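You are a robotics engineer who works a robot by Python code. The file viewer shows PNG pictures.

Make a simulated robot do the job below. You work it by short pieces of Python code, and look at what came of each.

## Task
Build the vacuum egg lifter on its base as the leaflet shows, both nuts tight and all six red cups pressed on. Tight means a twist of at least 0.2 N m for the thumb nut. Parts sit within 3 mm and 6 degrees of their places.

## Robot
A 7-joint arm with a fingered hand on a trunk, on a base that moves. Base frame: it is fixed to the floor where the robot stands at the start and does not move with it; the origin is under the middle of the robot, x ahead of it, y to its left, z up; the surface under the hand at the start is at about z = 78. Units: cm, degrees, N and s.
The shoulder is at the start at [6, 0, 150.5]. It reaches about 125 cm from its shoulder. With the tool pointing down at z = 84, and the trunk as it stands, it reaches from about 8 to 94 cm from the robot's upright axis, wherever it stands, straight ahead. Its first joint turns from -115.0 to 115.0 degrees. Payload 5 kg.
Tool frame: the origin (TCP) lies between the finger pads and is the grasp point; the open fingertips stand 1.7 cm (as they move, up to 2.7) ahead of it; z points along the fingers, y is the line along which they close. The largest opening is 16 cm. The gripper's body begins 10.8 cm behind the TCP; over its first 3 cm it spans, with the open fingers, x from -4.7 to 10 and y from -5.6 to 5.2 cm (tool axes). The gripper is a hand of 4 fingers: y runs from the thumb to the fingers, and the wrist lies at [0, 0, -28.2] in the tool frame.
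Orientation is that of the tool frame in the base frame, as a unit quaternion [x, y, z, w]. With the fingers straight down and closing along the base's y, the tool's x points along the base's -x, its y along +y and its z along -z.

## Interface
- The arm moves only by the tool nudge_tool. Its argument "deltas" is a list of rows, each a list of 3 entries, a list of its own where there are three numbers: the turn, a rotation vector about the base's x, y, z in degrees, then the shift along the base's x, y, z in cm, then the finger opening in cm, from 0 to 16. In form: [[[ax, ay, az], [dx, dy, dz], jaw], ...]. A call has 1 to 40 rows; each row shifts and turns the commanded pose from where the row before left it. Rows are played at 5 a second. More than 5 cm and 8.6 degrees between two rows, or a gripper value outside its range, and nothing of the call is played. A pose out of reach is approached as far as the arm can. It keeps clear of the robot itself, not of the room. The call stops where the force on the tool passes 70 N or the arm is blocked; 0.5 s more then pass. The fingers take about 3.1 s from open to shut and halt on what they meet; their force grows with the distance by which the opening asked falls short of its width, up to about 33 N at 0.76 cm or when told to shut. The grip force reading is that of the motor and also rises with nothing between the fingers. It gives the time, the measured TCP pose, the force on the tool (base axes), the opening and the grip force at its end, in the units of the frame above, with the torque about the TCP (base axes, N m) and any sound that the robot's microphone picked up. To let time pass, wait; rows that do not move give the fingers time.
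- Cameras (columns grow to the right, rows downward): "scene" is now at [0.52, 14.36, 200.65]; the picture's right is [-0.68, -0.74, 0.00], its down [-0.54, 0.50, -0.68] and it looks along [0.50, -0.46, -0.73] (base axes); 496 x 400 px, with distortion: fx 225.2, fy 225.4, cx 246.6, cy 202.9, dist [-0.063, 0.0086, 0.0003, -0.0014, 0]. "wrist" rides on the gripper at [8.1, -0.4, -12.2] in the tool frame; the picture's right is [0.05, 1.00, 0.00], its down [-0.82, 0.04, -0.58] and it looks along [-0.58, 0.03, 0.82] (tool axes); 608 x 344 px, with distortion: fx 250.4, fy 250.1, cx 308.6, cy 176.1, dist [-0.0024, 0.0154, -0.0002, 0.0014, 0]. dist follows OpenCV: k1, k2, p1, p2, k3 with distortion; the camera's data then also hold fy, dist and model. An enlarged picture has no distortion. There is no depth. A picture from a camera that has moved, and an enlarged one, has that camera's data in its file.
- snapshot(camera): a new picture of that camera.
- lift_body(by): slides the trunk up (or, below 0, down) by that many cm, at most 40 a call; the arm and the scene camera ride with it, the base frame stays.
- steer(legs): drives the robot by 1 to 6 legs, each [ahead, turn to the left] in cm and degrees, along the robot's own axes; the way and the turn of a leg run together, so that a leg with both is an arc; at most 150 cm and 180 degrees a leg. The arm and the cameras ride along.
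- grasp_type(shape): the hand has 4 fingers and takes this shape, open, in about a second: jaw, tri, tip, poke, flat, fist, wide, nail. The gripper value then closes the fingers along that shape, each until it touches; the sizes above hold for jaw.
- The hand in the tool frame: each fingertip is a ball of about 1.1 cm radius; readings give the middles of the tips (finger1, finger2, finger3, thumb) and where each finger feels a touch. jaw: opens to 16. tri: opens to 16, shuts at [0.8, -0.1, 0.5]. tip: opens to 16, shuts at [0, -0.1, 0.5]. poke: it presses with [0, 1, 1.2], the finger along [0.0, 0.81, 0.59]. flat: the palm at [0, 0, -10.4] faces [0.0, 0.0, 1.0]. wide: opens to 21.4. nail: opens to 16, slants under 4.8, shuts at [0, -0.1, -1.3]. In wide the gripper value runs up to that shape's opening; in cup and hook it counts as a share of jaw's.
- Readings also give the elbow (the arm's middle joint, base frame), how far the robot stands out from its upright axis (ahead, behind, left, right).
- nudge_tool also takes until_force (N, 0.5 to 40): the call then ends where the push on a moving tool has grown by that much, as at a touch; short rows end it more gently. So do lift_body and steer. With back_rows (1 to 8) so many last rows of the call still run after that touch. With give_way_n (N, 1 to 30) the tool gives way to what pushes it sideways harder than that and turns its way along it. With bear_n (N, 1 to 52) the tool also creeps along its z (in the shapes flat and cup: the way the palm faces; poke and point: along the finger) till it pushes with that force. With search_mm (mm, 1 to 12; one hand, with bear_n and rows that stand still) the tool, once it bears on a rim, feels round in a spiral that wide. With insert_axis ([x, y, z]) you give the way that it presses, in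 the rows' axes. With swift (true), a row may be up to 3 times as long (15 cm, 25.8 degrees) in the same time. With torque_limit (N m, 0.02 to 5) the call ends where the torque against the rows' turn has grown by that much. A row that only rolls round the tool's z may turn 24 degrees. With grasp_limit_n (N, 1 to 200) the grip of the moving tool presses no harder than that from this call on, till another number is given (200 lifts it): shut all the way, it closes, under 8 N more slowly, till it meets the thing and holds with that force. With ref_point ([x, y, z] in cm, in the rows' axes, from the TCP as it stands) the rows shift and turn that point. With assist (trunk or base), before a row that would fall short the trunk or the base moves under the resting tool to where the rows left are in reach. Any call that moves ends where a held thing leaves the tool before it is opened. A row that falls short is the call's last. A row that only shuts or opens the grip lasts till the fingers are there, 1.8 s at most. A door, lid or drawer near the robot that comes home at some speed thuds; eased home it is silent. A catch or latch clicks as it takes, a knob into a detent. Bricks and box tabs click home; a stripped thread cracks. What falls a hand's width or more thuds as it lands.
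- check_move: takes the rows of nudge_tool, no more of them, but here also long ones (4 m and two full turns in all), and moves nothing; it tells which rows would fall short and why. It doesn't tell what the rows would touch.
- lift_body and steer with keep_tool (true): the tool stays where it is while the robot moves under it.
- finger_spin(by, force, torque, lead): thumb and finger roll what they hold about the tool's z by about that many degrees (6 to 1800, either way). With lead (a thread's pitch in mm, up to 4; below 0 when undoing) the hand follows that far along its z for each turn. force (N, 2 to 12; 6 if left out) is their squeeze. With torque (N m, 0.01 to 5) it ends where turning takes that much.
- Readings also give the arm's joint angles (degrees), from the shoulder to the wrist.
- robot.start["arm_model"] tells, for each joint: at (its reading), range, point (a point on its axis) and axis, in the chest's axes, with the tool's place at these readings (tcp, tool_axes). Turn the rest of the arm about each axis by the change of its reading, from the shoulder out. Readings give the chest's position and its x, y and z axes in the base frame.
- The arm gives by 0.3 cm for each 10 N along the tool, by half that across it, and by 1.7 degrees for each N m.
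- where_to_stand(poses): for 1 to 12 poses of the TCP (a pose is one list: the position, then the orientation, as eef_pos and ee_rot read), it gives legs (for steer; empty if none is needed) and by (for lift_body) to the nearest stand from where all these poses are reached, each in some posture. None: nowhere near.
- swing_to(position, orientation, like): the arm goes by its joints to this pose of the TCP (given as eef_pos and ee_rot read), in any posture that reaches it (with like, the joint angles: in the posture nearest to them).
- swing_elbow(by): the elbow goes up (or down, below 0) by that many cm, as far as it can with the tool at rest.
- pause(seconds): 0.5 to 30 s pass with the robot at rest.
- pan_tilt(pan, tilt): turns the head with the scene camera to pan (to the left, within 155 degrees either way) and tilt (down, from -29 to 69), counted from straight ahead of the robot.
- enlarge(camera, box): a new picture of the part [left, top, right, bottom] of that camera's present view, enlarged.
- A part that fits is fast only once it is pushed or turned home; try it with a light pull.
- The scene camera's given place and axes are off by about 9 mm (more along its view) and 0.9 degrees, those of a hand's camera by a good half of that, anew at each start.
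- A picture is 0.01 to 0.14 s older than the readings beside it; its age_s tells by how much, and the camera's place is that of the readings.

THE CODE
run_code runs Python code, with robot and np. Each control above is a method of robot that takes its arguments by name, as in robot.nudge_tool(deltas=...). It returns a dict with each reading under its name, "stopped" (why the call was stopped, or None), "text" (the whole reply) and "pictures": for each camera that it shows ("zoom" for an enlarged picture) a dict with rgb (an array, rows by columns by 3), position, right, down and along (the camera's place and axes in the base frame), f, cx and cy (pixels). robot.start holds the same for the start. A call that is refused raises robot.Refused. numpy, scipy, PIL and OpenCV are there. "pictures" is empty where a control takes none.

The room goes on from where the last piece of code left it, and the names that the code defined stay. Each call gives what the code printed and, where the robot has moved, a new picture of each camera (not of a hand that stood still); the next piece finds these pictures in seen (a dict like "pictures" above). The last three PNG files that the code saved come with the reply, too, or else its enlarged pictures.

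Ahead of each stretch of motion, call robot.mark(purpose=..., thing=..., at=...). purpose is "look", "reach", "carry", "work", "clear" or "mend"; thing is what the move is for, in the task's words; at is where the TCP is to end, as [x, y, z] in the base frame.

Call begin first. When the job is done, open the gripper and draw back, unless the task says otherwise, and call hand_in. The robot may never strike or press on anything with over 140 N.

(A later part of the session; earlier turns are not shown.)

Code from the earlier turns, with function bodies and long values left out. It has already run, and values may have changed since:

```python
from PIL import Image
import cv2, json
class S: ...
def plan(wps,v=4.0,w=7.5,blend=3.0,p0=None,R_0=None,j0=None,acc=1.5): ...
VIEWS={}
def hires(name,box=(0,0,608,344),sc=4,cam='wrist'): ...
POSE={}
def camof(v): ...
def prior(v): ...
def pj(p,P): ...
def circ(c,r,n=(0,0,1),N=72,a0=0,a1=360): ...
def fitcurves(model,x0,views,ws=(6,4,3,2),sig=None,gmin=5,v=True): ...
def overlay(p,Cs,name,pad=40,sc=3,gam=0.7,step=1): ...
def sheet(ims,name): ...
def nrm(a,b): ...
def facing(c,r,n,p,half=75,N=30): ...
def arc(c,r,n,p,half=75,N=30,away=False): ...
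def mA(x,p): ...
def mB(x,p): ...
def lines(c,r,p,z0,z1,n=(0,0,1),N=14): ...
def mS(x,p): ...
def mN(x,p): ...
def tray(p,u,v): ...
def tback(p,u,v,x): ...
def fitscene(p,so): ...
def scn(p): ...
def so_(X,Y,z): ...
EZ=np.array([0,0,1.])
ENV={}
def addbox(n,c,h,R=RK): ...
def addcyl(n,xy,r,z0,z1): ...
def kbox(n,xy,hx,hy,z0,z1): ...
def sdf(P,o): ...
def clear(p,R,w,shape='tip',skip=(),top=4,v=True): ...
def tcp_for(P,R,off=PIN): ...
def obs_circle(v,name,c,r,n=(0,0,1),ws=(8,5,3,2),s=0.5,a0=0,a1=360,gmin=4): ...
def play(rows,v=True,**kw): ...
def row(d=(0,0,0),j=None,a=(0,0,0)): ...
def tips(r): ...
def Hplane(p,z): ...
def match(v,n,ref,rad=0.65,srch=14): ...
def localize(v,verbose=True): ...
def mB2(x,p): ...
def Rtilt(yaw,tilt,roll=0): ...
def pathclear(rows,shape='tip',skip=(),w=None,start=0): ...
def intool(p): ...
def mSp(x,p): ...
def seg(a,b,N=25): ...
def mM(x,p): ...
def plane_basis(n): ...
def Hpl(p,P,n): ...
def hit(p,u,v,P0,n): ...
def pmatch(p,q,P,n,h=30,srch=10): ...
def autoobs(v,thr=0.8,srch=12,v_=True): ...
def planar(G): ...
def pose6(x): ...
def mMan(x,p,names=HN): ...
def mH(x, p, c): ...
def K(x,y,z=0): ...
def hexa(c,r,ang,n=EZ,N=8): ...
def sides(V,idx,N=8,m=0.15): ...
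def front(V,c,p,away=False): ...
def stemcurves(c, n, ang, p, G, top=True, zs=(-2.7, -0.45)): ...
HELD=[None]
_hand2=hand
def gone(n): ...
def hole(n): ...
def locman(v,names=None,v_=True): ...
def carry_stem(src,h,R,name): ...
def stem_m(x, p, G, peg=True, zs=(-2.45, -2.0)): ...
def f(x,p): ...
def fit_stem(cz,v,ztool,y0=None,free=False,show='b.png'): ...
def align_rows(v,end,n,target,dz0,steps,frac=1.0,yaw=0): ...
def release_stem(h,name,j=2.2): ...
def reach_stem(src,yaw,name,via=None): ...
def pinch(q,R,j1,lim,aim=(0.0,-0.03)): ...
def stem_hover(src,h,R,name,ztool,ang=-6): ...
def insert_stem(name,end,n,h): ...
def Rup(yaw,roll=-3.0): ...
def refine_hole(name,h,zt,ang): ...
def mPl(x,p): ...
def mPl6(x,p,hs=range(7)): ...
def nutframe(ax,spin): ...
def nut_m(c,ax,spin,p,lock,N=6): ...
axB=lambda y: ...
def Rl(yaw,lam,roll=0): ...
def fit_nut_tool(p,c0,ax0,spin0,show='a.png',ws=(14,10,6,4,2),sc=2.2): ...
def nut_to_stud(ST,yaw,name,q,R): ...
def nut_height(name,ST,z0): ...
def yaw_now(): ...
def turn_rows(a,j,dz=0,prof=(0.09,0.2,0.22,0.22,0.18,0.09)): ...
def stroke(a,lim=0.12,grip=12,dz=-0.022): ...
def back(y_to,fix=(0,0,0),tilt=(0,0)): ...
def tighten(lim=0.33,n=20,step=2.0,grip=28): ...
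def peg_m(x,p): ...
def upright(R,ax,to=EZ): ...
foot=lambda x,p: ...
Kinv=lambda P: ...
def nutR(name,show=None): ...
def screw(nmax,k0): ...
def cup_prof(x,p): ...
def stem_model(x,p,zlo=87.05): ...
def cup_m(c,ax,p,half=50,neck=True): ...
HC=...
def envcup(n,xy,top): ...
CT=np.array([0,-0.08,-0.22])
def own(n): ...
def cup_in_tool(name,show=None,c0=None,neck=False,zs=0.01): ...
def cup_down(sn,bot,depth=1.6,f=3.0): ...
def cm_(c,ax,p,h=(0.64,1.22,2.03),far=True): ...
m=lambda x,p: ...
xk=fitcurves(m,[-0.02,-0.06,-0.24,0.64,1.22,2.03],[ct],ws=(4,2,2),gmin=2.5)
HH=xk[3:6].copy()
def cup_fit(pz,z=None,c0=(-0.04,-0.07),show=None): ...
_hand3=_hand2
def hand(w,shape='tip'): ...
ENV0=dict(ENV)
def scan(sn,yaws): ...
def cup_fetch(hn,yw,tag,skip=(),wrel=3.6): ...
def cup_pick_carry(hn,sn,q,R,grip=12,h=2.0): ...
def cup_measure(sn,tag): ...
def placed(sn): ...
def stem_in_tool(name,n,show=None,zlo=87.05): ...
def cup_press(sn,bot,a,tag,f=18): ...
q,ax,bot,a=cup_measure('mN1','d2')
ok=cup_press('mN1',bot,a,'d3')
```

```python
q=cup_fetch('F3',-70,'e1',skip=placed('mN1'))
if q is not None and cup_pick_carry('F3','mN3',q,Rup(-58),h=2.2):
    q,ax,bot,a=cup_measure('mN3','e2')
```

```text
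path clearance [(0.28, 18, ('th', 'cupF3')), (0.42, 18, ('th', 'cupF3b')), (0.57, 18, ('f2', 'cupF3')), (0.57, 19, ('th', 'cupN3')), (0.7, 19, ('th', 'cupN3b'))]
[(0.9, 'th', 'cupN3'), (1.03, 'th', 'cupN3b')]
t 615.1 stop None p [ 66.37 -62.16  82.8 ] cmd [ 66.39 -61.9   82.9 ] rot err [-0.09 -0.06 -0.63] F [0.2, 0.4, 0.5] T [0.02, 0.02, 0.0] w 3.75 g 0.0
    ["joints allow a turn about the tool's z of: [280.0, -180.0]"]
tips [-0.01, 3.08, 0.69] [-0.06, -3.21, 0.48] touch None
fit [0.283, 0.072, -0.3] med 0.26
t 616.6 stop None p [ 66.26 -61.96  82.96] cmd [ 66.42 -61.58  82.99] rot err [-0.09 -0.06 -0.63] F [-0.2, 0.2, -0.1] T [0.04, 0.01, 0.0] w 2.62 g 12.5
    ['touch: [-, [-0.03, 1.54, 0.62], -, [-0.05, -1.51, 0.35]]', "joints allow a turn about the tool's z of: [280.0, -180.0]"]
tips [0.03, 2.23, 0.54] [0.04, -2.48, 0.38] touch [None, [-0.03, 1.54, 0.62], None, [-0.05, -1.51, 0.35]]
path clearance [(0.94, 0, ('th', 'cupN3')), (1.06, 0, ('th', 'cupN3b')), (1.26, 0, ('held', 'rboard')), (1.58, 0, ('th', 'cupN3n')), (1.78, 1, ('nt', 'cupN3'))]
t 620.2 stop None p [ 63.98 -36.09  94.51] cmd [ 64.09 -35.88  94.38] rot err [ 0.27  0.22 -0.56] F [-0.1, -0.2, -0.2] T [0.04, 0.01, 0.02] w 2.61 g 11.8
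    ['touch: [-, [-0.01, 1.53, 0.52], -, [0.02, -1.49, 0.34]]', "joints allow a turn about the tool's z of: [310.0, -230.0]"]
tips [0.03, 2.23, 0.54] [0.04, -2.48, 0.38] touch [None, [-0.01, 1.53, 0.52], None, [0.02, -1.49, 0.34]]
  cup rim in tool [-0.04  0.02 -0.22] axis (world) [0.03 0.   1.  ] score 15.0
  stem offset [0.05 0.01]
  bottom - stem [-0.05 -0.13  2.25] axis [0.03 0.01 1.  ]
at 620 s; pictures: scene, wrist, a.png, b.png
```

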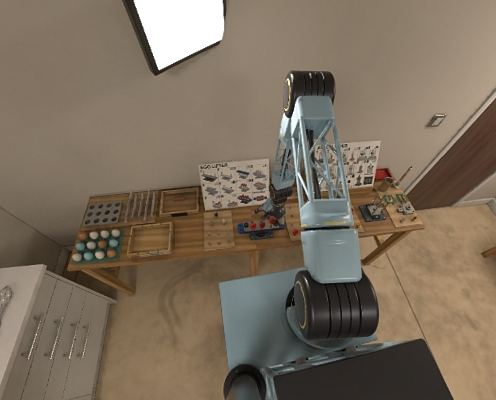

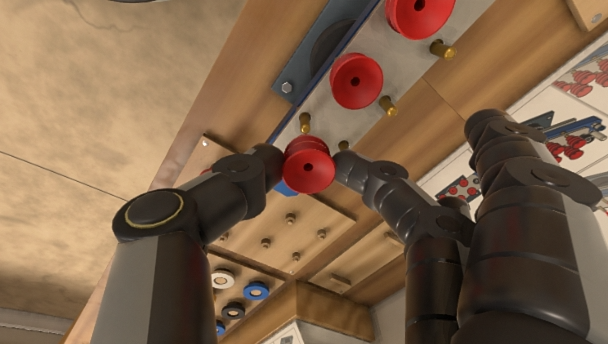

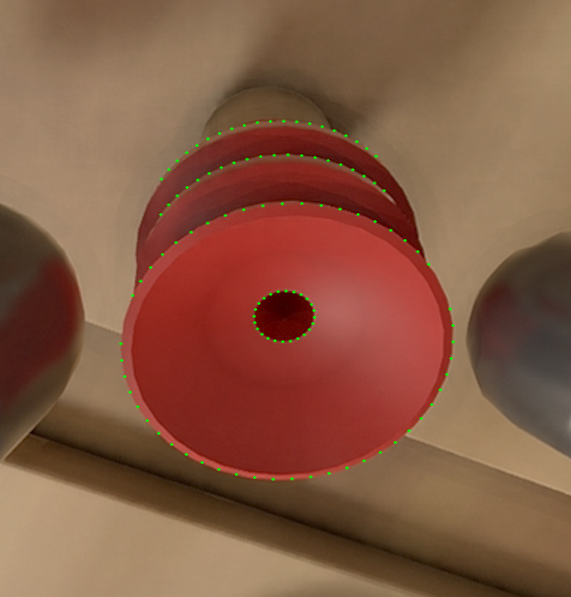

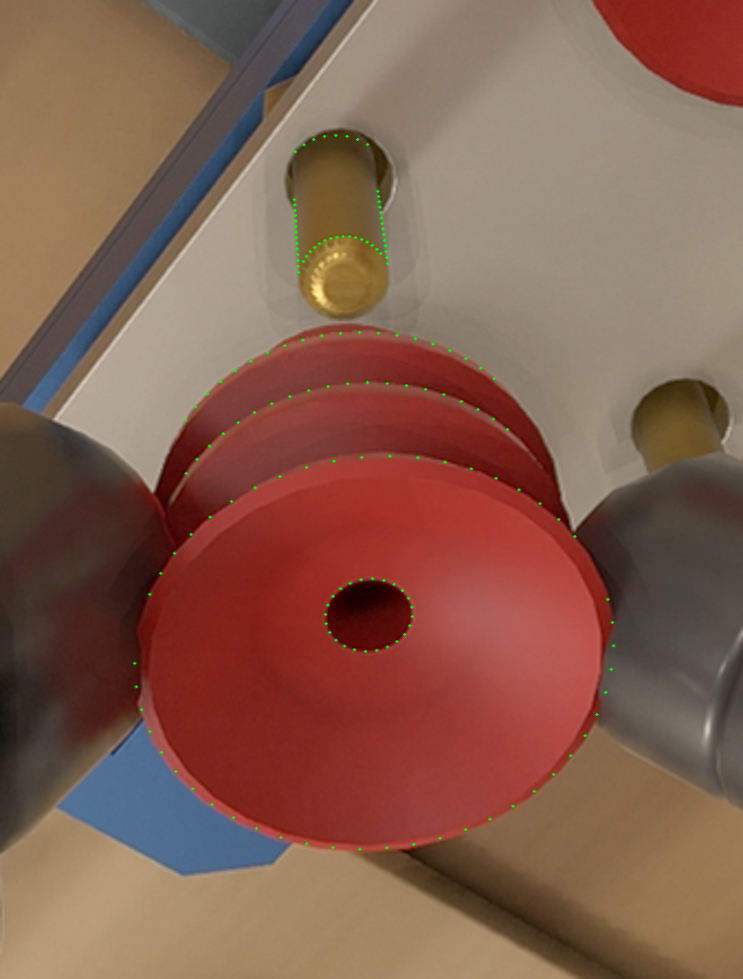

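```python
def cup_press(sn,bot,a,tag,f=18):
    e=np.r_[hole(sn)[:2],89.1]-bot; h=-e[2]; s=-a[:2]*1.2/4; c0=S.cp.copy()
    robot.mark(purpose='work',thing='red cup',at=(S.cp+e-[0,0,1.3]).tolist())
    rows=[row((e[0]*0.5,e[1]*0.5,-(h-0.2)*0.25),j=0),row((e[0]*0.5,e[1]*0.5,-(h-0.2)*0.28),j=0),row((0,0,-(h-0.2)*0.27),j=0),row((0,0,-(h-0.2)*0.2),j=0)]+[row((0,0,-0.22),j=0)]*3+[row((s[0],s[1],-0.2),j=0)]*4+[row((0,0,-0.17),j=0)]*6
    r=play(rows,until_force=f,grasp_limit_n=28); tips(r)
    pz=hires(tag,(235,95,385,235),4); q,ax=cup_fit(pz,z=cup_pick_carry.z,show='c.png'); rim=S.p+S.R.apply(q); print('  rim',rim,'stem',hole(sn)[:2])
    ok='snap' in r['text'] and rim[2]<91.35
    if r['stopped']: S.cp=np.r_[c0[:2]+e[:2]+4*s,0.5*(S.p[2]+90.8)-0.03*max(r['wrist_force'][2],0)]
    if ok: envcup('C_'+sn,hole(sn),91.1)
    return ok
ok=cup_press('mN3',bot,a,'e3'); print(ok)
if ok:
    q=cup_fetch('N1',-50,'f1',skip=placed('mN3'))
    if q is not None and cup_pick_carry('N1','mF2',q,Rup(-19),h=2.6):
        q,ax,bot,a=cup_measure('mF2','f2')
```

```text
t 624.2 stop stopped in row 17: the force on the tool changed by as much as was asked; the commanded pose now lies on the row's line, as far along as the tool got p [ 63.91 -36.05  90.88] cmd [ 63.91 -36.05  90.88] rot err [ 0.32  0.06 -0.56] F [-1.5, 0.6, 4.7] T [0.01, -0.06, 0.0] w 2.61 g 27.6
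    ['touch: [-, [0.03, 1.59, 0.53], -, [-0.03, -1.41, 0.37]]', "joints allow a turn about the tool's z of: [320.0, -240.0]", 'heard: snap', "stopped in row 17: the force on the tool changed by as much as was asked; the commanded pose now lies on the row's line, as far along as the tool got"]
tips [0.03, 2.23, 0.54] [0.03, -2.4, 0.28] touch [None, [0.03, 1.59, 0.53], None, [-0.03, -1.41, 0.37]]
  cup rim in tool [-0.08  0.1  -0.22] axis (world) [0.03 0.01 1.  ] score 15.0
  rim [ 64.03 -36.07  91.1 ] stem [ 64.03 -35.95]
True
path clearance [(-1.7, 14, ('f1', 'mani')), (-1.42, 13, ('f1', 'gplate')), (-0.92, 11, ('f1', 'nutR')), (-0.6, 14, ('f1', 'bossR')), (0.02, 11, ('f1', 'stR'))]
[(-2.07, 'f1h', 'mani'), (-1.7, 'f1', 'mani')]
NOT MOVED
at 624 s; pictures: scene, wrist, c.png
```

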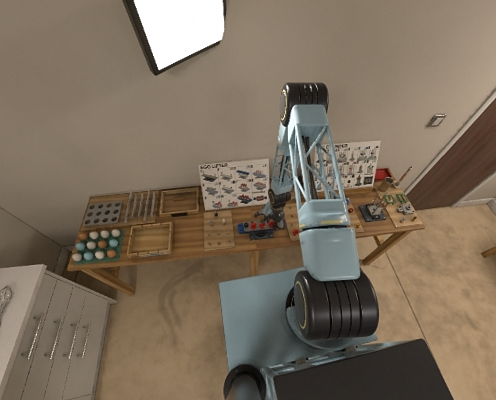

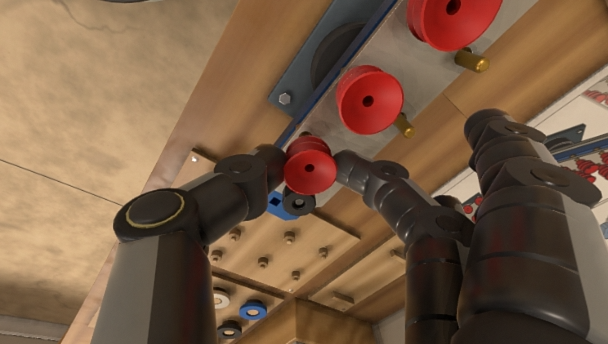

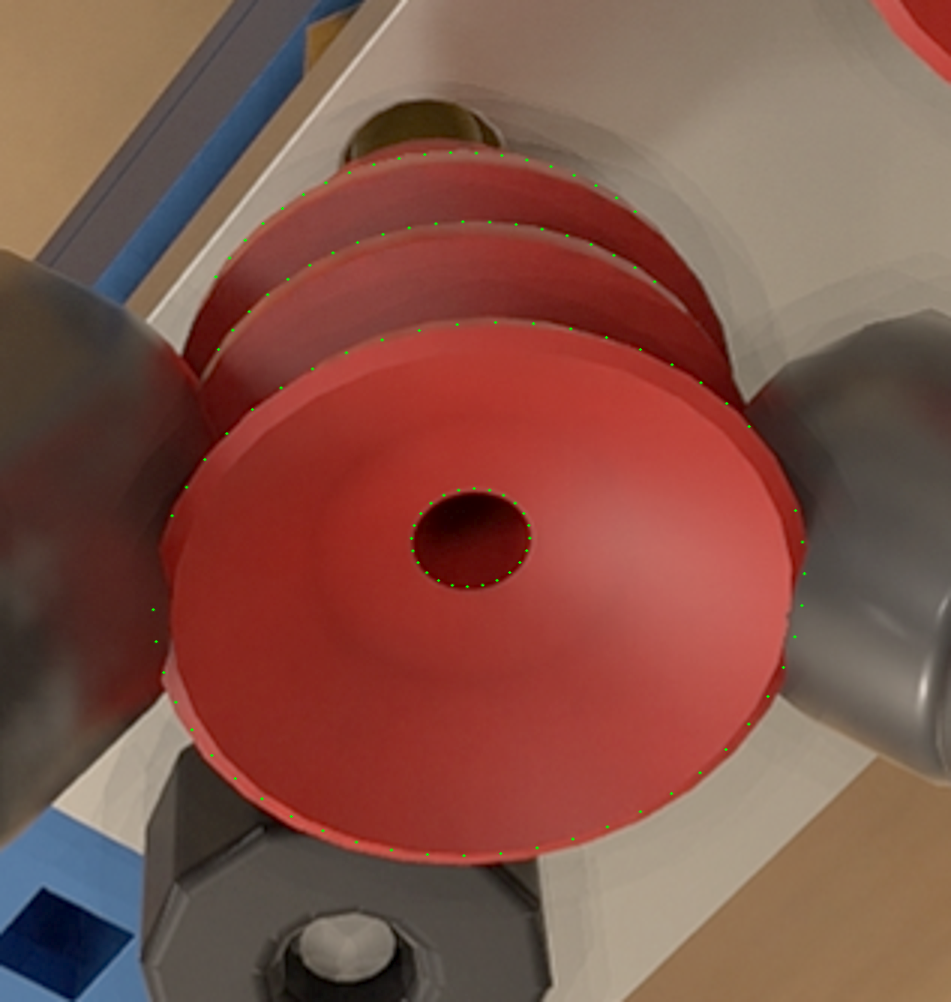

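```python
HELD[0]=None
for hn in ('N1','N2','N3'):
    o=[]
    for yw in range(-170,-10,10):
        R=Rup(yw); g=HC[hn]-R.apply(CT)
        c=min(min(clear(g+[0,0,dz],R,4.0,'tip',skip=own(hn),v=False)[0][0],clear(g+[0,0,dz],R,2.7,'hold',skip=own(hn),v=False)[0][0]) for dz in (0,1.5,3,5))
        o.append((yw,c))
    print(hn,o)
```

```text
N1 [(-170, -1.27), (-160, -1.27), (-150, 0.28), (-140, 1.04), (-130, 1.66), (-120, 1.22), (-110, 1.28), (-100, 1.72), (-90, 1.26), (-80, -0.23), (-70, -1.66), (-60, -2.07), (-50, -2.07), (-40, -2.07), (-30, -1.97), (-20, -2.07)]
N2 [(-170, -0.66), (-160, -0.25), (-150, 0.28), (-140, 0.89), (-130, 1.51), (-120, 1.22), (-110, 1.28), (-100, 1.72), (-90, 1.74), (-80, 1.46), (-70, 1.18), (-60, 1.22), (-50, -0.26), (-40, -1.3), (-30, -1.7), (-20, -0.57)]
N3 [(-170, -0.66), (-160, -0.25), (-150, 0.28), (-140, 0.89), (-130, 1.51), (-120, 1.75), (-110, 1.76), (-100, 1.72), (-90, 1.74), (-80, 1.46), (-70, 1.18), (-60, 1.5), (-50, 1.28), (-40, 0.63), (-30, -0.77), (-20, -1.27)]
at 624 s; pictures: none, as the robot has not moved
```

```python
q=cup_fetch('N3',-54,'f1',skip=placed('mN3'))
if q is not None and cup_pick_carry('N3','mF2',q,Rup(-19),h=2.6):
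    q,ax,bot,a=cup_measure('mF2','f2')
```

```text
path clearance [(0.28, 16, ('th', 'cupN3')), (0.42, 16, ('th', 'cupN3b')), (0.57, 16, ('f2', 'cupN3')), (0.71, 16, ('f2', 'cupN3b')), (1.01, 16, ('th', 'cupN3n'))]
[(1.57, 'f2', 'cupN2'), (1.71, 'f2', 'cupN2b')]
t 630.0 stop None p [ 59.71 -61.62  82.9 ] cmd [ 59.89 -61.51  82.9 ] rot err [-0.13  0.06 -0.57] F [-0.4, -0.2, -0.1] T [0.04, -0.02, 0.0] w 3.97 g 0.1
    ["joints allow a turn about the tool's z of: [320.0, -170.0]"]
tips [0.08, 2.94, 0.59] [-0.04, -3.2, 0.35] touch None
fit [0.058, 0.065, -0.281] med 0.22
t 631.7 stop None p [ 59.92 -61.58  82.88] cmd [ 60.   -61.43  82.91] rot err [-0.13  0.06 -0.57] F [-0.2, -0.3, 0.4] T [0.0, 0.01, -0.01] w 2.75 g 11.9
    ['touch: [-, [0.12, 1.4, 0.47], -, [-0.07, -1.43, 0.43]]', "joints allow a turn about the tool's z of: [320.0, -170.0]"]
tips [0.04, 2.2, 0.58] [-0.03, -2.48, 0.38] touch [None, [0.12, 1.4, 0.47], None, [-0.07, -1.43, 0.43]]
path clearance [(1.17, 0, ('held', 'rboard')), (1.59, 0, ('f2', 'cupN2')), (1.73, 0, ('f2', 'cupN2b')), (1.9, 0, ('f1h', 'cuphF1')), (1.9, 1, ('nf', 'cupN2'))]
t 635.8 stop None p [ 68.61 -31.1   94.79] cmd [ 68.7  -31.11  94.78] rot err [-0.08  0.06 -0.36] F [0.0, -0.2, 0.3] T [-0.01, 0.02, 0.02] w 2.69 g 11.9
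    ['touch: [-, [0.12, 1.51, 0.47], -, [-0.16, -1.52, 0.42]]', "joints allow a turn about the tool's z of: [310.0, -170.0]"]
tips [0.04, 2.2, 0.58] [-0.03, -2.48, 0.38] touch [None, [0.12, 1.51, 0.47], None, [-0.16, -1.52, 0.42]]
  cup rim in tool [-0.01 -0.01 -0.28] axis (world) [ 0.06 -0.06  1.  ] score 13.1
  stem offset [0.09 0.05]
  bottom - stem [-0.27  0.21  2.66] axis [ 0.06 -0.06  1.  ]
at 636 s; pictures: scene, wrist, a.png, b.png
```

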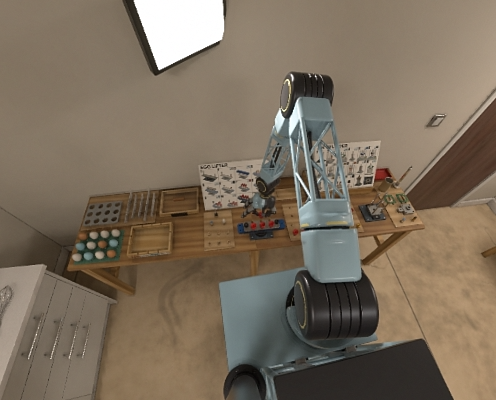

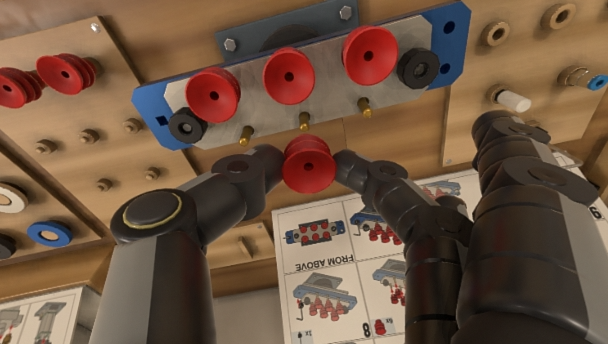

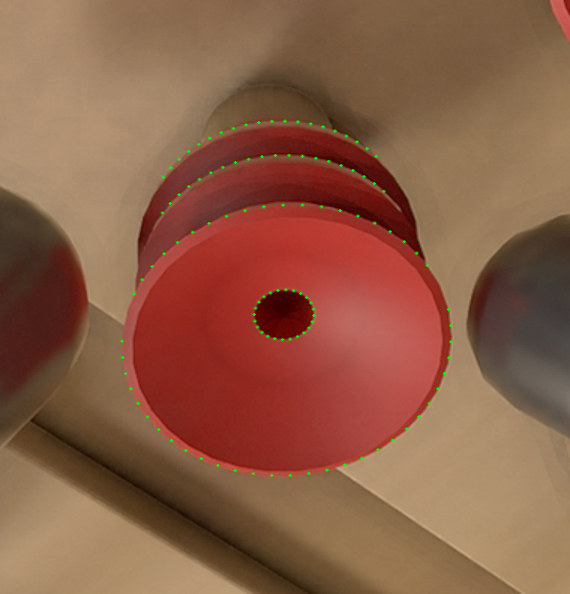

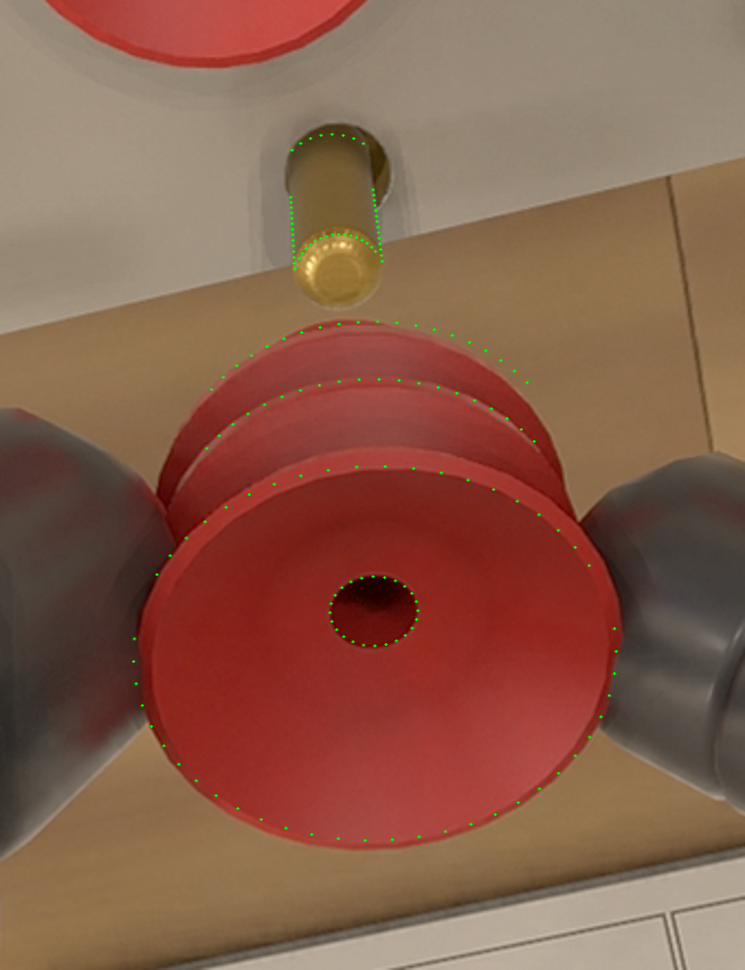

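```python
def cup_fit(pz,z=None,c0=(-0.04,-0.03),show=None):
    ct=intool(pz); a0=pz['R'].inv().apply(EZ); z=xk[2] if z is None else z
    def f(x):
        ax=a0+np.r_[x[2:4],0]; ax/=np.linalg.norm(ax); return np.r_[x[:2],z],ax
    xh=fitcurves(lambda x,p:[circ(np.r_[x[:2],z]-HH[0]*a0,0.3,a0,24)],c0,[ct],ws=(10,6,3,2),gmin=2.5,v=False)
    m=lambda x,p:cm_(*f(x),p,HH,True)
    x=fitcurves(m,[*xh,0,0],[ct],ws=(3,3,2,2),gmin=1.5,v=False)
    c,ax=f(x); print('  cup rim in tool',c,'axis (world)',pz['R'].apply(ax))
    if show: overlay(ct,cm_(c,ax,ct,HH),show,sc=3,pad=50,gam=0.7)
    return c,ax
def stem_in_tool(name,n,show=None):
    P0,R0_=prior(name); h=np.r_[hole(n)[:2],89.1]; POSE[name]=(P0,R0_); c=camof(name)
    m=lambda x,p:lines(np.r_[x[:2],89.1],0.395,p,-2.0,-0.4)+[arc(np.r_[x[:2],88.87],0.39,EZ,p,60,16),arc(np.r_[x[:2],88.87],0.39,EZ,p,70,16,away=True),arc(np.r_[x[:2],86.9],0.58,EZ,p,40,12)]
    x=fitcurves(m,h[:2],[c],ws=(14,8,4,2),gmin=3,v=False)
    POSE[name]=(P0-np.r_[x-h[:2],0],R0_); print('  stem offset',x-h[:2])
    return m,x
for v in ('c2z','d2','e2'): cup_fit(VIEWS[v],z=-0.22)
cup_pick_carry.z=-0.25
q,ax,bot,a=cup_measure('mF2','f2')
```

```text
cup rim in tool [-0.08 -0.07 -0.22] axis (world) [0.01 0.   1.  ]
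  cup rim in tool [ 0.01  0.03 -0.22] axis (world) [ 0.03 -0.02  1.  ]
  cup rim in tool [-0.04  0.02 -0.22] axis (world) [0.02 0.02 1.  ]
  cup rim in tool [ 0.02  0.03 -0.25] axis (world) [-0.01  0.03  1.  ]
  stem offset [-0.02  0.04]
  bottom - stem [ 0.03 -0.05  2.61] axis [-0.01  0.03  1.  ]
at 636 s; pictures: b.png
```

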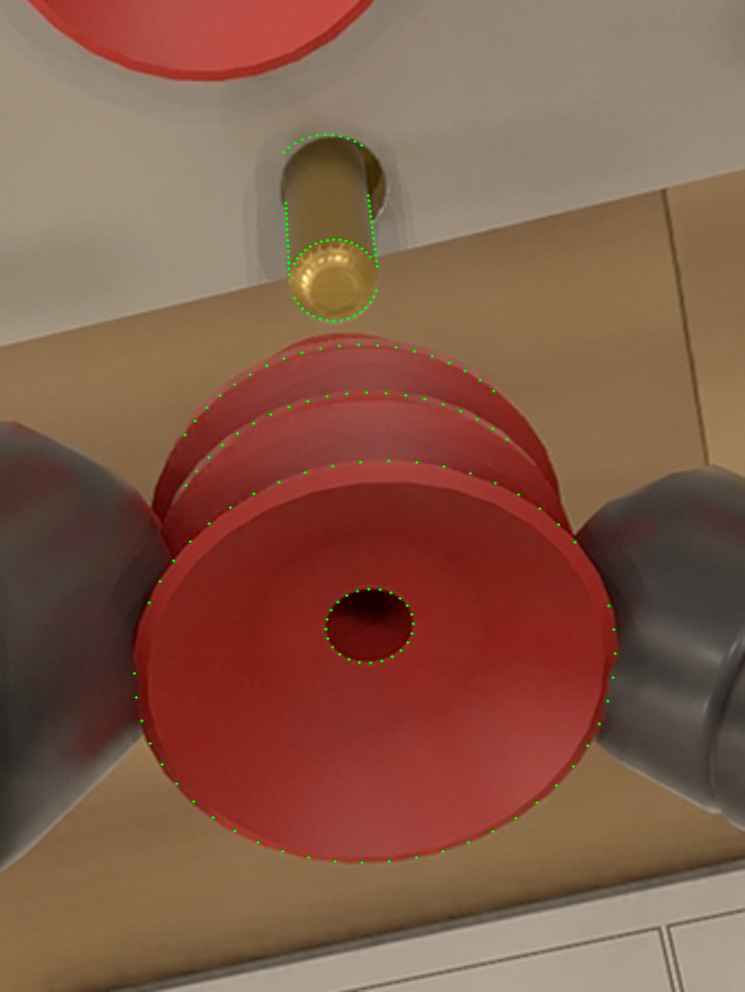

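```python
ok=cup_press('mF2',bot,a,'f3'); print(ok)
if ok:
    q=cup_fetch('N2',-66,'g1',skip=placed('mF2'))
    if q is not None and cup_pick_carry('N2','mF1',q+[0,0,-0.15],Rup(-44,-2),h=2.6):
        cup_pick_carry.z+=0.15
        q,ax,bot,a=cup_measure('mF1','g2')
```

```text
t 640.1 stop stopped in row 17: the force on the tool changed by as much as was asked; the commanded pose now lies on the row's line, as far along as the tool got p [ 68.71 -31.34  90.82] cmd [ 68.71 -31.34  90.82] rot err [-0.08  0.06 -0.36] F [-0.4, 0.4, 4.4] T [0.07, -0.02, -0.03] w 2.71 g 27.6
    ['touch: [-, [-0.03, 1.49, 0.44], -, [-0.1, -1.48, 0.27]]', "joints allow a turn about the tool's z of: [320.0, -170.0]", 'heard: snap', "stopped in row 17: the force on the tool changed by as much as was asked; the commanded pose now lies on the row's line, as far along as the tool got"]
tips [-0.02, 2.16, 0.57] [-0.06, -2.47, 0.28] touch [None, [-0.03, 1.49, 0.44], None, [-0.1, -1.48, 0.27]]
  cup rim in tool [-0.04  0.03 -0.25] axis (world) [-0.02  0.01  1.  ]
  rim [ 68.75 -31.34  91.07] stem [ 68.69 -31.2 ]
True
path clearance [(0.28, 16, ('th', 'cupN2')), (0.42, 16, ('th', 'cupN2b')), (0.57, 16, ('f2', 'cupN2')), (0.71, 16, ('f2', 'cupN2b')), (0.83, 1, ('th', 'C_mN3'))]
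[(1.22, 'f1h', 'cuphF1'), (2.15, 'nt', 'rboard')]
t 645.8 stop None p [ 60.03 -56.25  82.58] cmd [ 60.2  -56.04  82.9 ] rot err [-0.23  0.05 -0.34] F [-0.2, 0.4, -0.5] T [0.0, 0.01, 0.01] w 3.93 g 0.2
    ["joints allow a turn about the tool's z of: [340.0, -230.0]"]
tips [0.04, 3.01, 0.65] [-0.01, -3.14, 0.45] touch None
fit [0.179, 0.014, -0.498] med 0.22
OFF [ 0.18  0.08 -0.43]
at 646 s; pictures: scene, wrist, c.png, a.png
```

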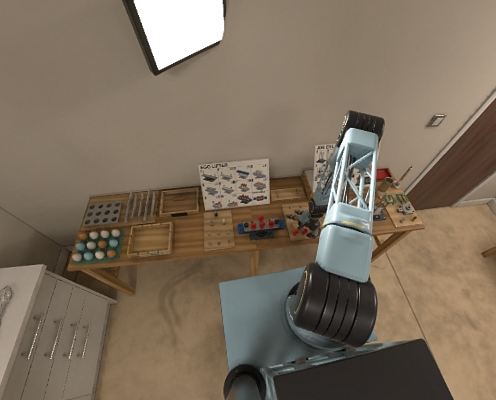

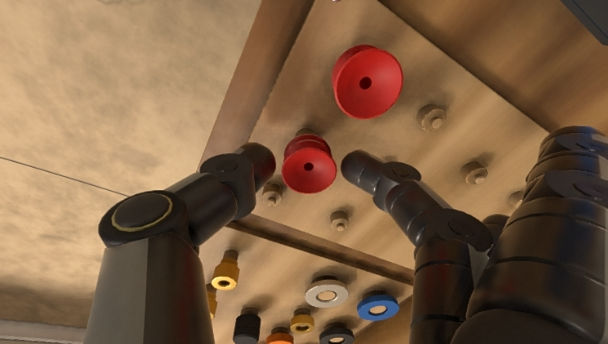

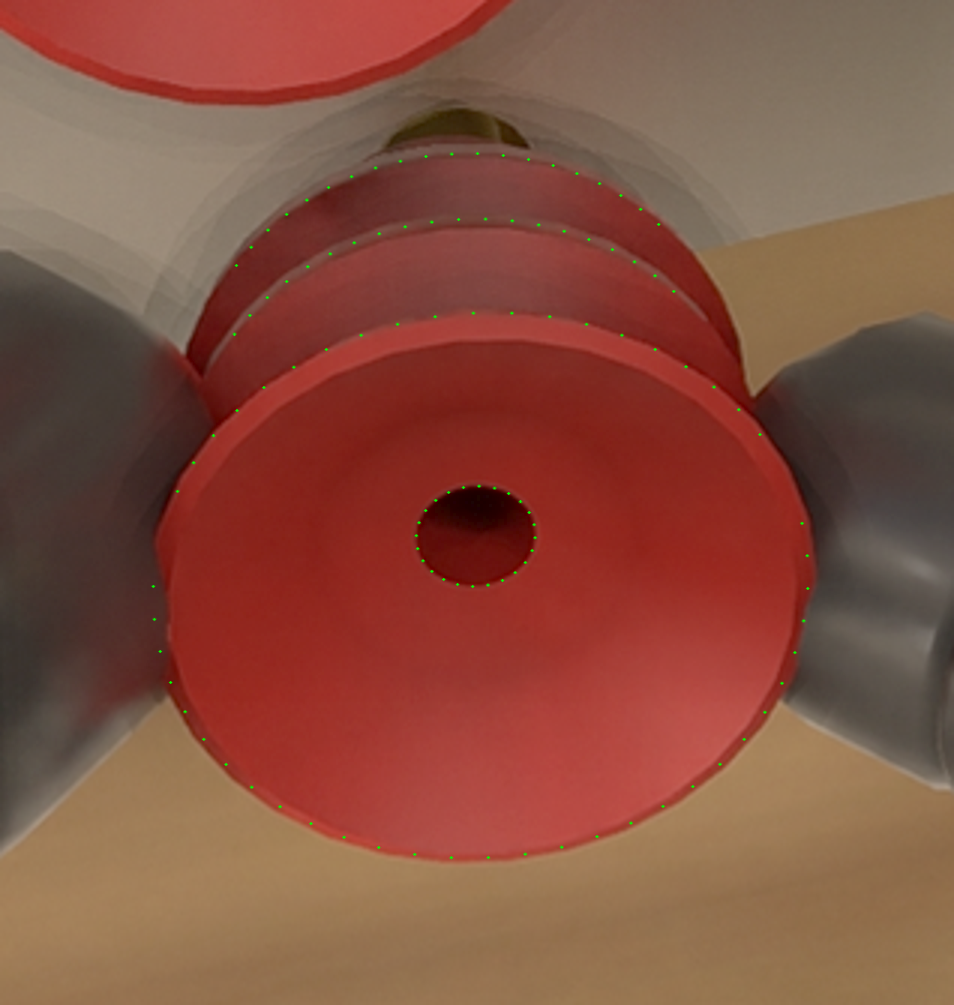

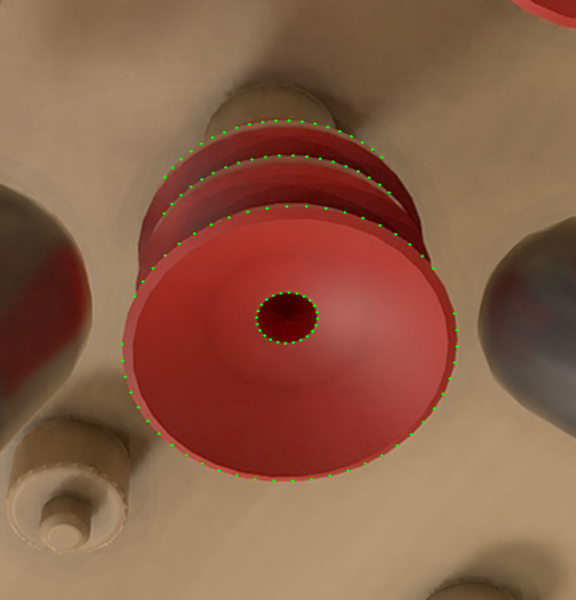

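```python
def cup_pick_carry(hn,sn,q,R,grip=12,h=2.0,zt=-0.22):
    e=q-np.array([0,-0.05,zt]); e=np.where(np.abs(e)>0.06,e,0); d=S.R.apply(e)
    if np.abs(e).max()>0.6: print('OFF',e); return False
    r=play([row(d,j=3.6),row(j=0)],grasp_limit_n=grip); tips(r); t=r.get('touch')
    if not(t and t[1] is not None and t[3] is not None and r['width']>2.0): print('NO GRIP'); return False
    cup_pick_carry.z=q[2]-e[2]; ct=np.array([-0.02,0,zt])
    for k in own(hn)[:3]: ENV.pop(k,None)
    S.cp=HC[hn]-S.R.apply(q-e)
    HELD[0]=np.array([(*(ct+[0,0,1.0]),1.5),(*(ct+[0,0,2.5]),0.85)])
    tgt=np.r_[hole(sn)[:2],89.1+h+3.3]-R.apply(ct); p0=S.cp.copy()
    rows=plan([(p0+[0,0,3.5],None,0),(np.r_[p0[:2]+0.12*(tgt-p0)[:2],tgt[2]+1.6],None,0),(tgt+[0,0,1.2],R,0),(tgt,None,0)],v=4,acc=0.6,blend=2.5,j0=0)
    if pathclear(rows,'hold',w=2.8,skip=own(hn),start=0)<0.3: print('NOT MOVED'); return False
    robot.mark(purpose='carry',thing='red cup',at=(tgt-[0,0,h+1.3]).tolist())
    r=play(rows); tips(r); return True
Rg=Rup(-44,-2)
for w_ in (2.7,3.5): clear(np.r_[hole('mF1')[:2],91.08]-Rg.apply([0,0,-0.08]),Rg,w_,'hold',skip=('SmF1','SmF1x'),top=3)
if cup_pick_carry('N2','mF1',q,Rg,h=2.5,zt=-0.08):
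    q,ax,bot,a=cup_measure('mF1','g2')
```

```text
[(0.46, 'th', 'C_mN1'), (0.49, 'th', 'C_mF2'), (0.6, 'th', 'C_mN1b')]
[(0.32, 'th', 'C_mN2'), (0.42, 'th', 'C_mF2'), (0.44, 'th', 'C_mN2b')]
t 647.5 stop None p [ 60.23 -56.02  83.04] cmd [ 60.16 -55.86  83.32] rot err [-0.19 -0.1  -0.5 ] F [-0.1, 0.9, 0.1] T [-0.02, 0.01, 0.01] w 2.74 g 12.1
    ['touch: [-, [-0.14, 1.53, 0.56], -, [0.23, -1.49, 0.37]]', "joints allow a turn about the tool's z of: [340.0, -230.0]"]
tips [-0.01, 2.3, 0.6] [0.0, -2.5, 0.42] touch [None, [-0.14, 1.53, 0.56], None, [0.23, -1.49, 0.37]]
path clearance [(1.18, 0, ('held', 'rboard')), (1.54, 0, ('f1h', 'cuphF1')), (1.71, 12, ('held', 'C_mF2')), (1.71, 12, ('held', 'C_mF2b')), (1.75, 12, ('held', 'C_mF2n'))]
t 651.2 stop None p [ 68.95 -26.2   95.02] cmd [ 68.96 -26.19  94.82] rot err [-0.07 -0.14 -0.67] F [-0.3, -0.3, -0.6] T [0.03, -0.01, 0.0] w 2.75 g 11.6
    ['touch: [-, [-0.16, 1.45, 0.54], -, [0.15, -1.48, 0.44]]', "joints allow a turn about the tool's z of: [280.0, -200.0]"]
tips [-0.01, 2.3, 0.6] [-0.01, -2.44, 0.32] touch [None, [-0.16, 1.45, 0.54], None, [0.15, -1.48, 0.44]]
  cup rim in tool [-0.05  0.06 -0.08] axis (world) [0.02 0.05 1.  ]
  stem offset [0.02 0.02]
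  bottom - stem [-0.01 -0.14  2.62] axis [0.02 0.05 1.  ]
at 651 s; pictures: scene, wrist, b.png
```

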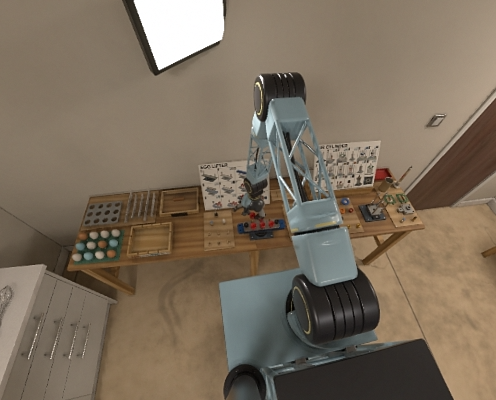

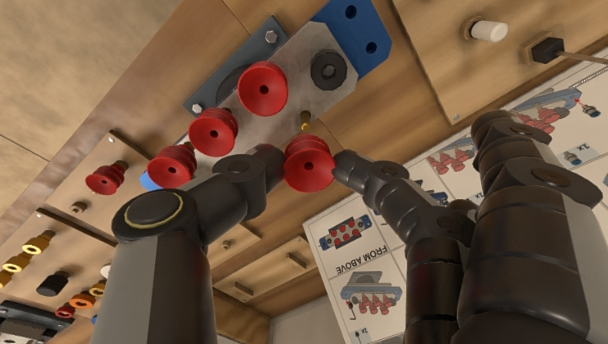

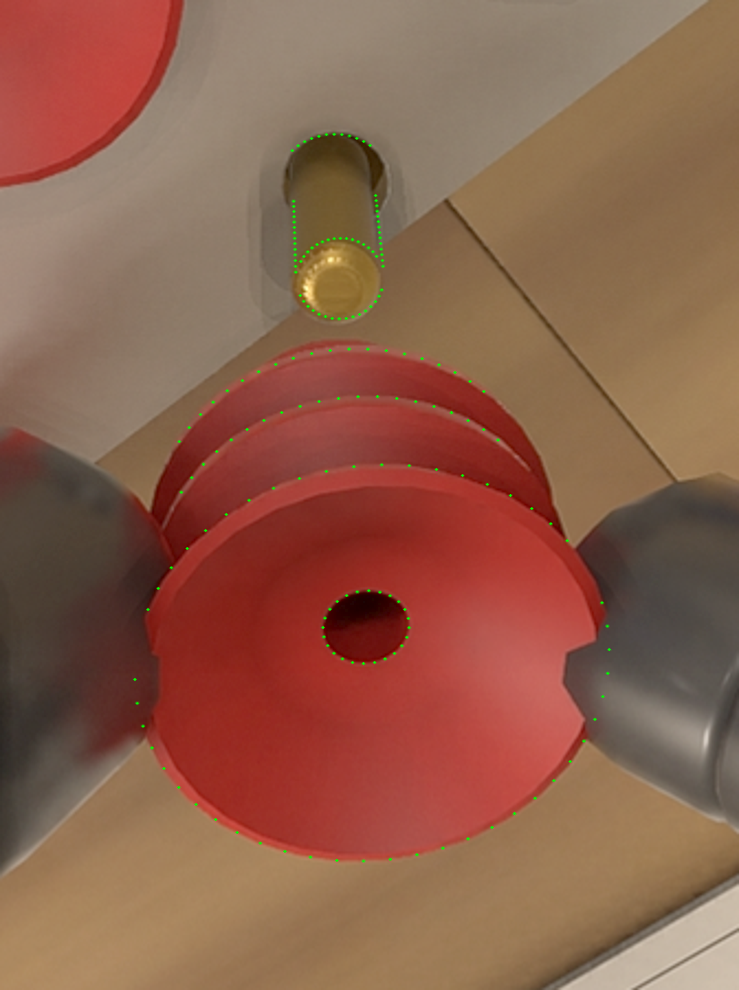

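```python
ok=cup_press('mF1',bot,a,'g3'); print(ok)
if ok:
    q=cup_fetch('N1',-103,'h1',skip=placed('mF1'),wrel=3.5)
    Rg=Rup(-142,-2.5)
    if q is not None and cup_pick_carry('N1','mF3',q,Rg,h=2.5,zt=-0.14):
        q,ax,bot,a=cup_measure('mF3','h2')
```

```text
t 655.4 stop stopped in row 17: the force on the tool changed by as much as was asked; the commanded pose now lies on the row's line, as far along as the tool got p [ 68.93 -25.99  91.02] cmd [ 68.93 -25.99  91.02] rot err [-0.07 -0.14 -0.56] F [-0.5, -3.9, 4.4] T [-0.03, -0.03, -0.01] w 2.72 g 27.8
    ['touch: [-, [-0.14, 1.54, 0.39], -, [0.13, -1.49, 0.36]]', "joints allow a turn about the tool's z of: [280.0, -200.0]", 'heard: snap', "stopped in row 17: the force on the tool changed by as much as was asked; the commanded pose now lies on the row's line, as far along as the tool got"]
tips [-0.05, 2.19, 0.45] [0.04, -2.46, 0.26] touch [None, [-0.14, 1.54, 0.39], None, [0.13, -1.49, 0.36]]
  cup rim in tool [-0.11  0.09 -0.08] axis (world) [0.   0.07 1.  ]
  rim [ 69.07 -26.    91.1 ] stem [ 68.97 -26.21]
True
path clearance [(0.28, 17, ('th', 'cupN1')), (0.35, 1, ('th', 'C_mN2')), (0.39, 1, ('th', 'C_mN1')), (0.42, 17, ('th', 'cupN1b')), (0.47, 1, ('th', 'C_mN2b'))]
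[(1.69, 'f3h', 'cuphF2'), (2.15, 'nt', 'rboard')]
t 661.1 stop None p [ 60.45 -50.6   82.99] cmd [ 60.48 -50.61  82.9 ] rot err [ 0.04  0.06 -0.74] F [0.0, 0.0, 0.2] T [0.01, -0.01, 0.03] w 3.8 g 0.1
    ["joints allow a turn about the tool's z of: [290.0, -270.0]"]
tips [-0.03, 2.95, 0.66] [0.08, -3.21, 0.36] touch None
fit [-0.014, -0.12, -0.134] med 0.3
t 662.6 stop None p [ 60.45 -50.59  83.  ] cmd [ 60.41 -50.59  82.9 ] rot err [ 0.11 -0.03 -0.48] F [0.3, -0.6, 0.2] T [-0.01, 0.02, 0.0] w 2.44 g 11.9
    ['touch: [-, [-0.06, 1.49, 0.49], -, [-0.02, -1.51, 0.44]]', "joints allow a turn about the tool's z of: [290.0, -270.0]"]
tips [0.02, 2.26, 0.56] [-0.05, -2.51, 0.37] touch [None, [-0.06, 1.49, 0.49], None, [-0.02, -1.51, 0.44]]
path clearance [(1.17, 0, ('held', 'rboard')), (1.9, 0, ('f3h', 'cuphF2')), (1.97, 0, ('held', 'table')), (2.09, 15, ('nt', 'C_mN3')), (2.12, 15, ('nt', 'C_mF2'))]
t 666.2 stop None p [ 68.5  -36.2   94.84] cmd [ 68.44 -36.19  94.76] rot err [ 0.14  0.17 -0.66] F [0.5, -0.4, -0.5] T [0.0, -0.04, -0.02] w 2.44 g 12.0
    ['touch: [-, [0.08, 1.56, 0.45], -, [0.0, -1.5, 0.39]]', "joints allow a turn about the tool's z of: [190.0, -290.0]"]
tips [0.02, 2.26, 0.56] [-0.05, -2.51, 0.37] touch [None, [0.08, 1.56, 0.45], None, [0.0, -1.5, 0.39]]
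  cup rim in tool [-0.07  0.05 -0.13] axis (world) [ 0.03 -0.03  1.  ]
  stem offset [-0.01 -0.05]
  bottom - stem [-0.03  0.05  2.53] axis [ 0.03 -0.03  1.  ]
at 666 s; pictures: scene, wrist, c.png, a.png, b.png
```

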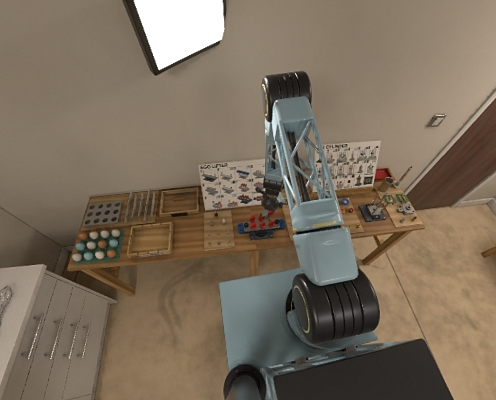

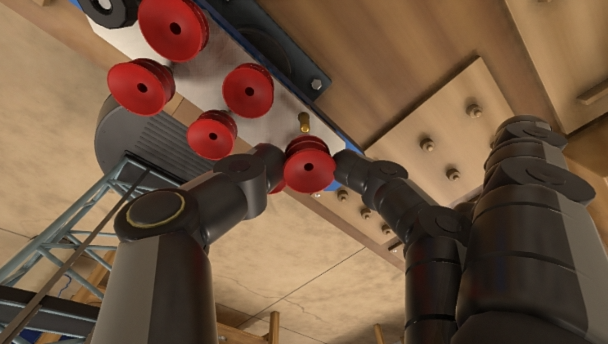

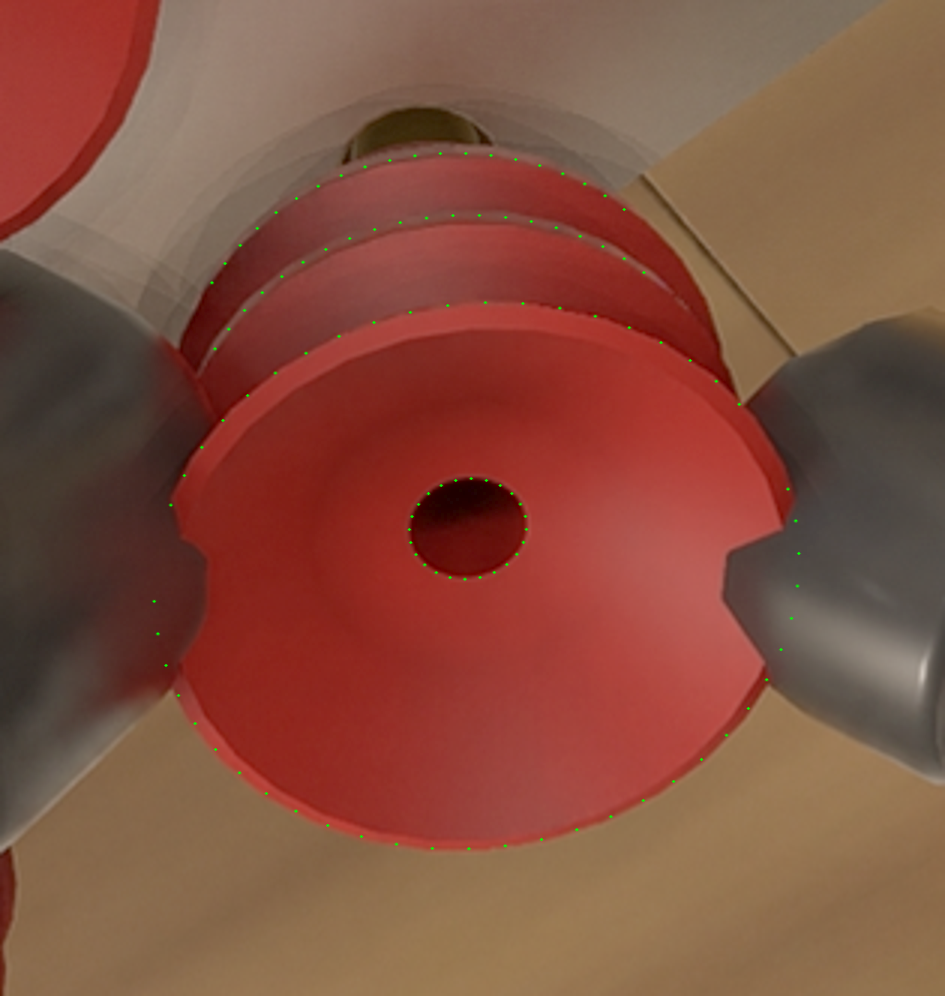

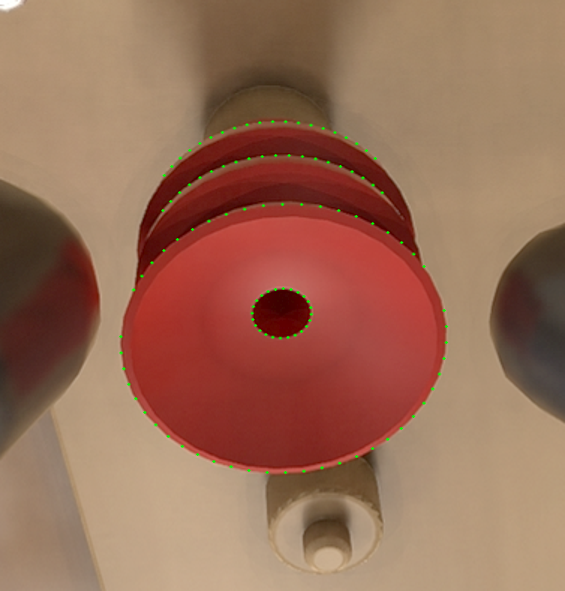

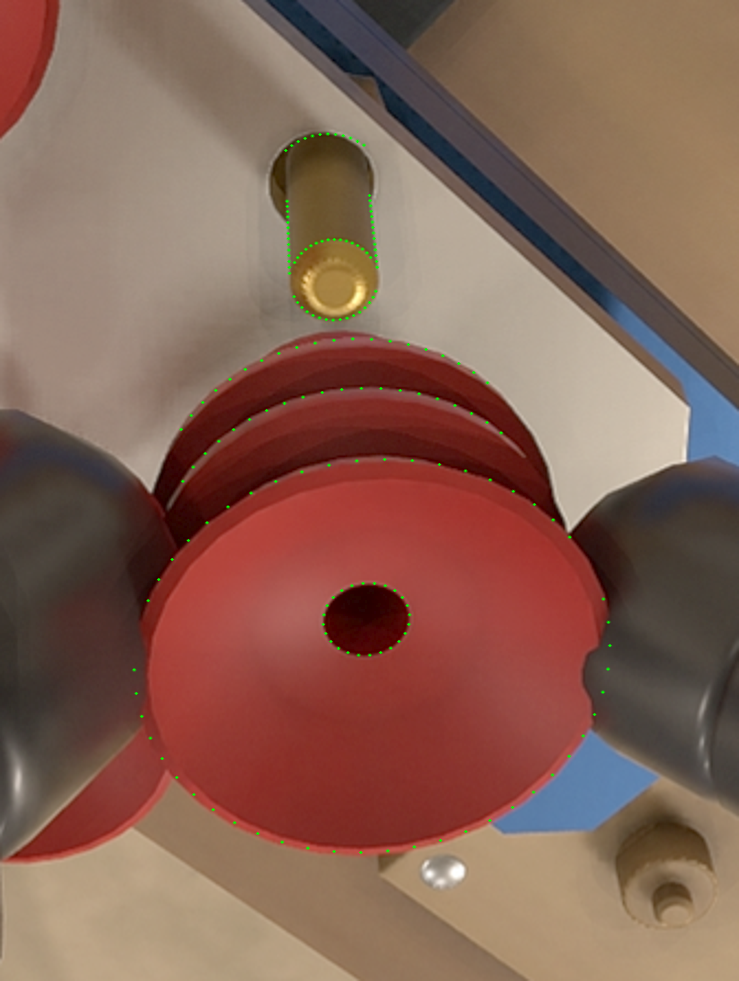

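```python
def placed_fit(v,names,show=None):
    c=camof(v); ims=[]
    for sn in names:
        h=np.r_[hole(sn)[:2],91.08]
        def m(x,p):
            ax=np.r_[x[3:5],1]; ax/=np.linalg.norm(ax); return [circ(x[:3],1.595,ax,60),circ(x[:3]-HH[0]*ax,0.3,ax,24)]
        xh=fitcurves(lambda x,p:[circ(np.r_[x,91.08-HH[0]],0.3,EZ,24)],h[:2],[c],ws=(14,10,6,3,2),gmin=2.5,v=False)
        x=fitcurves(m,[*xh,91.08,0,0],[c],ws=(4,3,2),gmin=2.5,v=False)
        print(sn,'rim - place',x[:3]-h,'tilt',np.degrees(x[3:5]).round(1)); ims.append(cv2.resize(overlay(c,m(x,c),None,pad=20,sc=2),(400,380)))
    if show: Image.fromarray(np.hstack(ims)).save(show)
p=hires('h2w'); POSE['h2w']=POSE['h2']
placed_fit('h2w',['mN1','mN2','mF1','mF2'],'a.png')
ok=cup_press('mF3',bot,a*1.7,'h3'); print(ok)
```

```text
mN1 rim - place [ 0.   -0.01  0.06] tilt [ 0.3 -0.3]
mN2 rim - place [ 0.03 -0.01  0.06] tilt [ 0.4 -0.3]
mF1 rim - place [ 0.04 -0.01  0.12] tilt [-0.3  0.2]
mF2 rim - place [-0.02 -0.02  0.05] tilt [ 0.1 -0.1]
t 670.3 stop stopped in row 17: the force on the tool changed by as much as was asked; the commanded pose now lies on the row's line, as far along as the tool got p [ 68.17 -36.34  90.83] cmd [ 68.17 -36.34  90.83] rot err [-0.07 -0.27 -0.66] F [0.4, -0.7, 4.2] T [-0.04, -0.04, -0.01] w 2.6 g 28.0
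    ['touch: [-, [0.04, 1.46, 0.4], -, [0.06, -1.38, 0.38]]', "joints allow a turn about the tool's z of: [200.0, -290.0]", 'heard: snap', "stopped in row 17: the force on the tool changed by as much as was asked; the commanded pose now lies on the row's line, as far along as the tool got"]
tips [-0.04, 2.21, 0.49] [-0.06, -2.42, 0.38] touch [None, [0.04, 1.46, 0.4], None, [0.06, -1.38, 0.38]]
  cup rim in tool [-0.15  0.1  -0.13] axis (world) [0.03 0.01 1.  ]
  rim [ 68.1  -36.51  90.97] stem [ 68.42 -36.19]
True
at 670 s; pictures: scene, wrist, a.png, c.png
```

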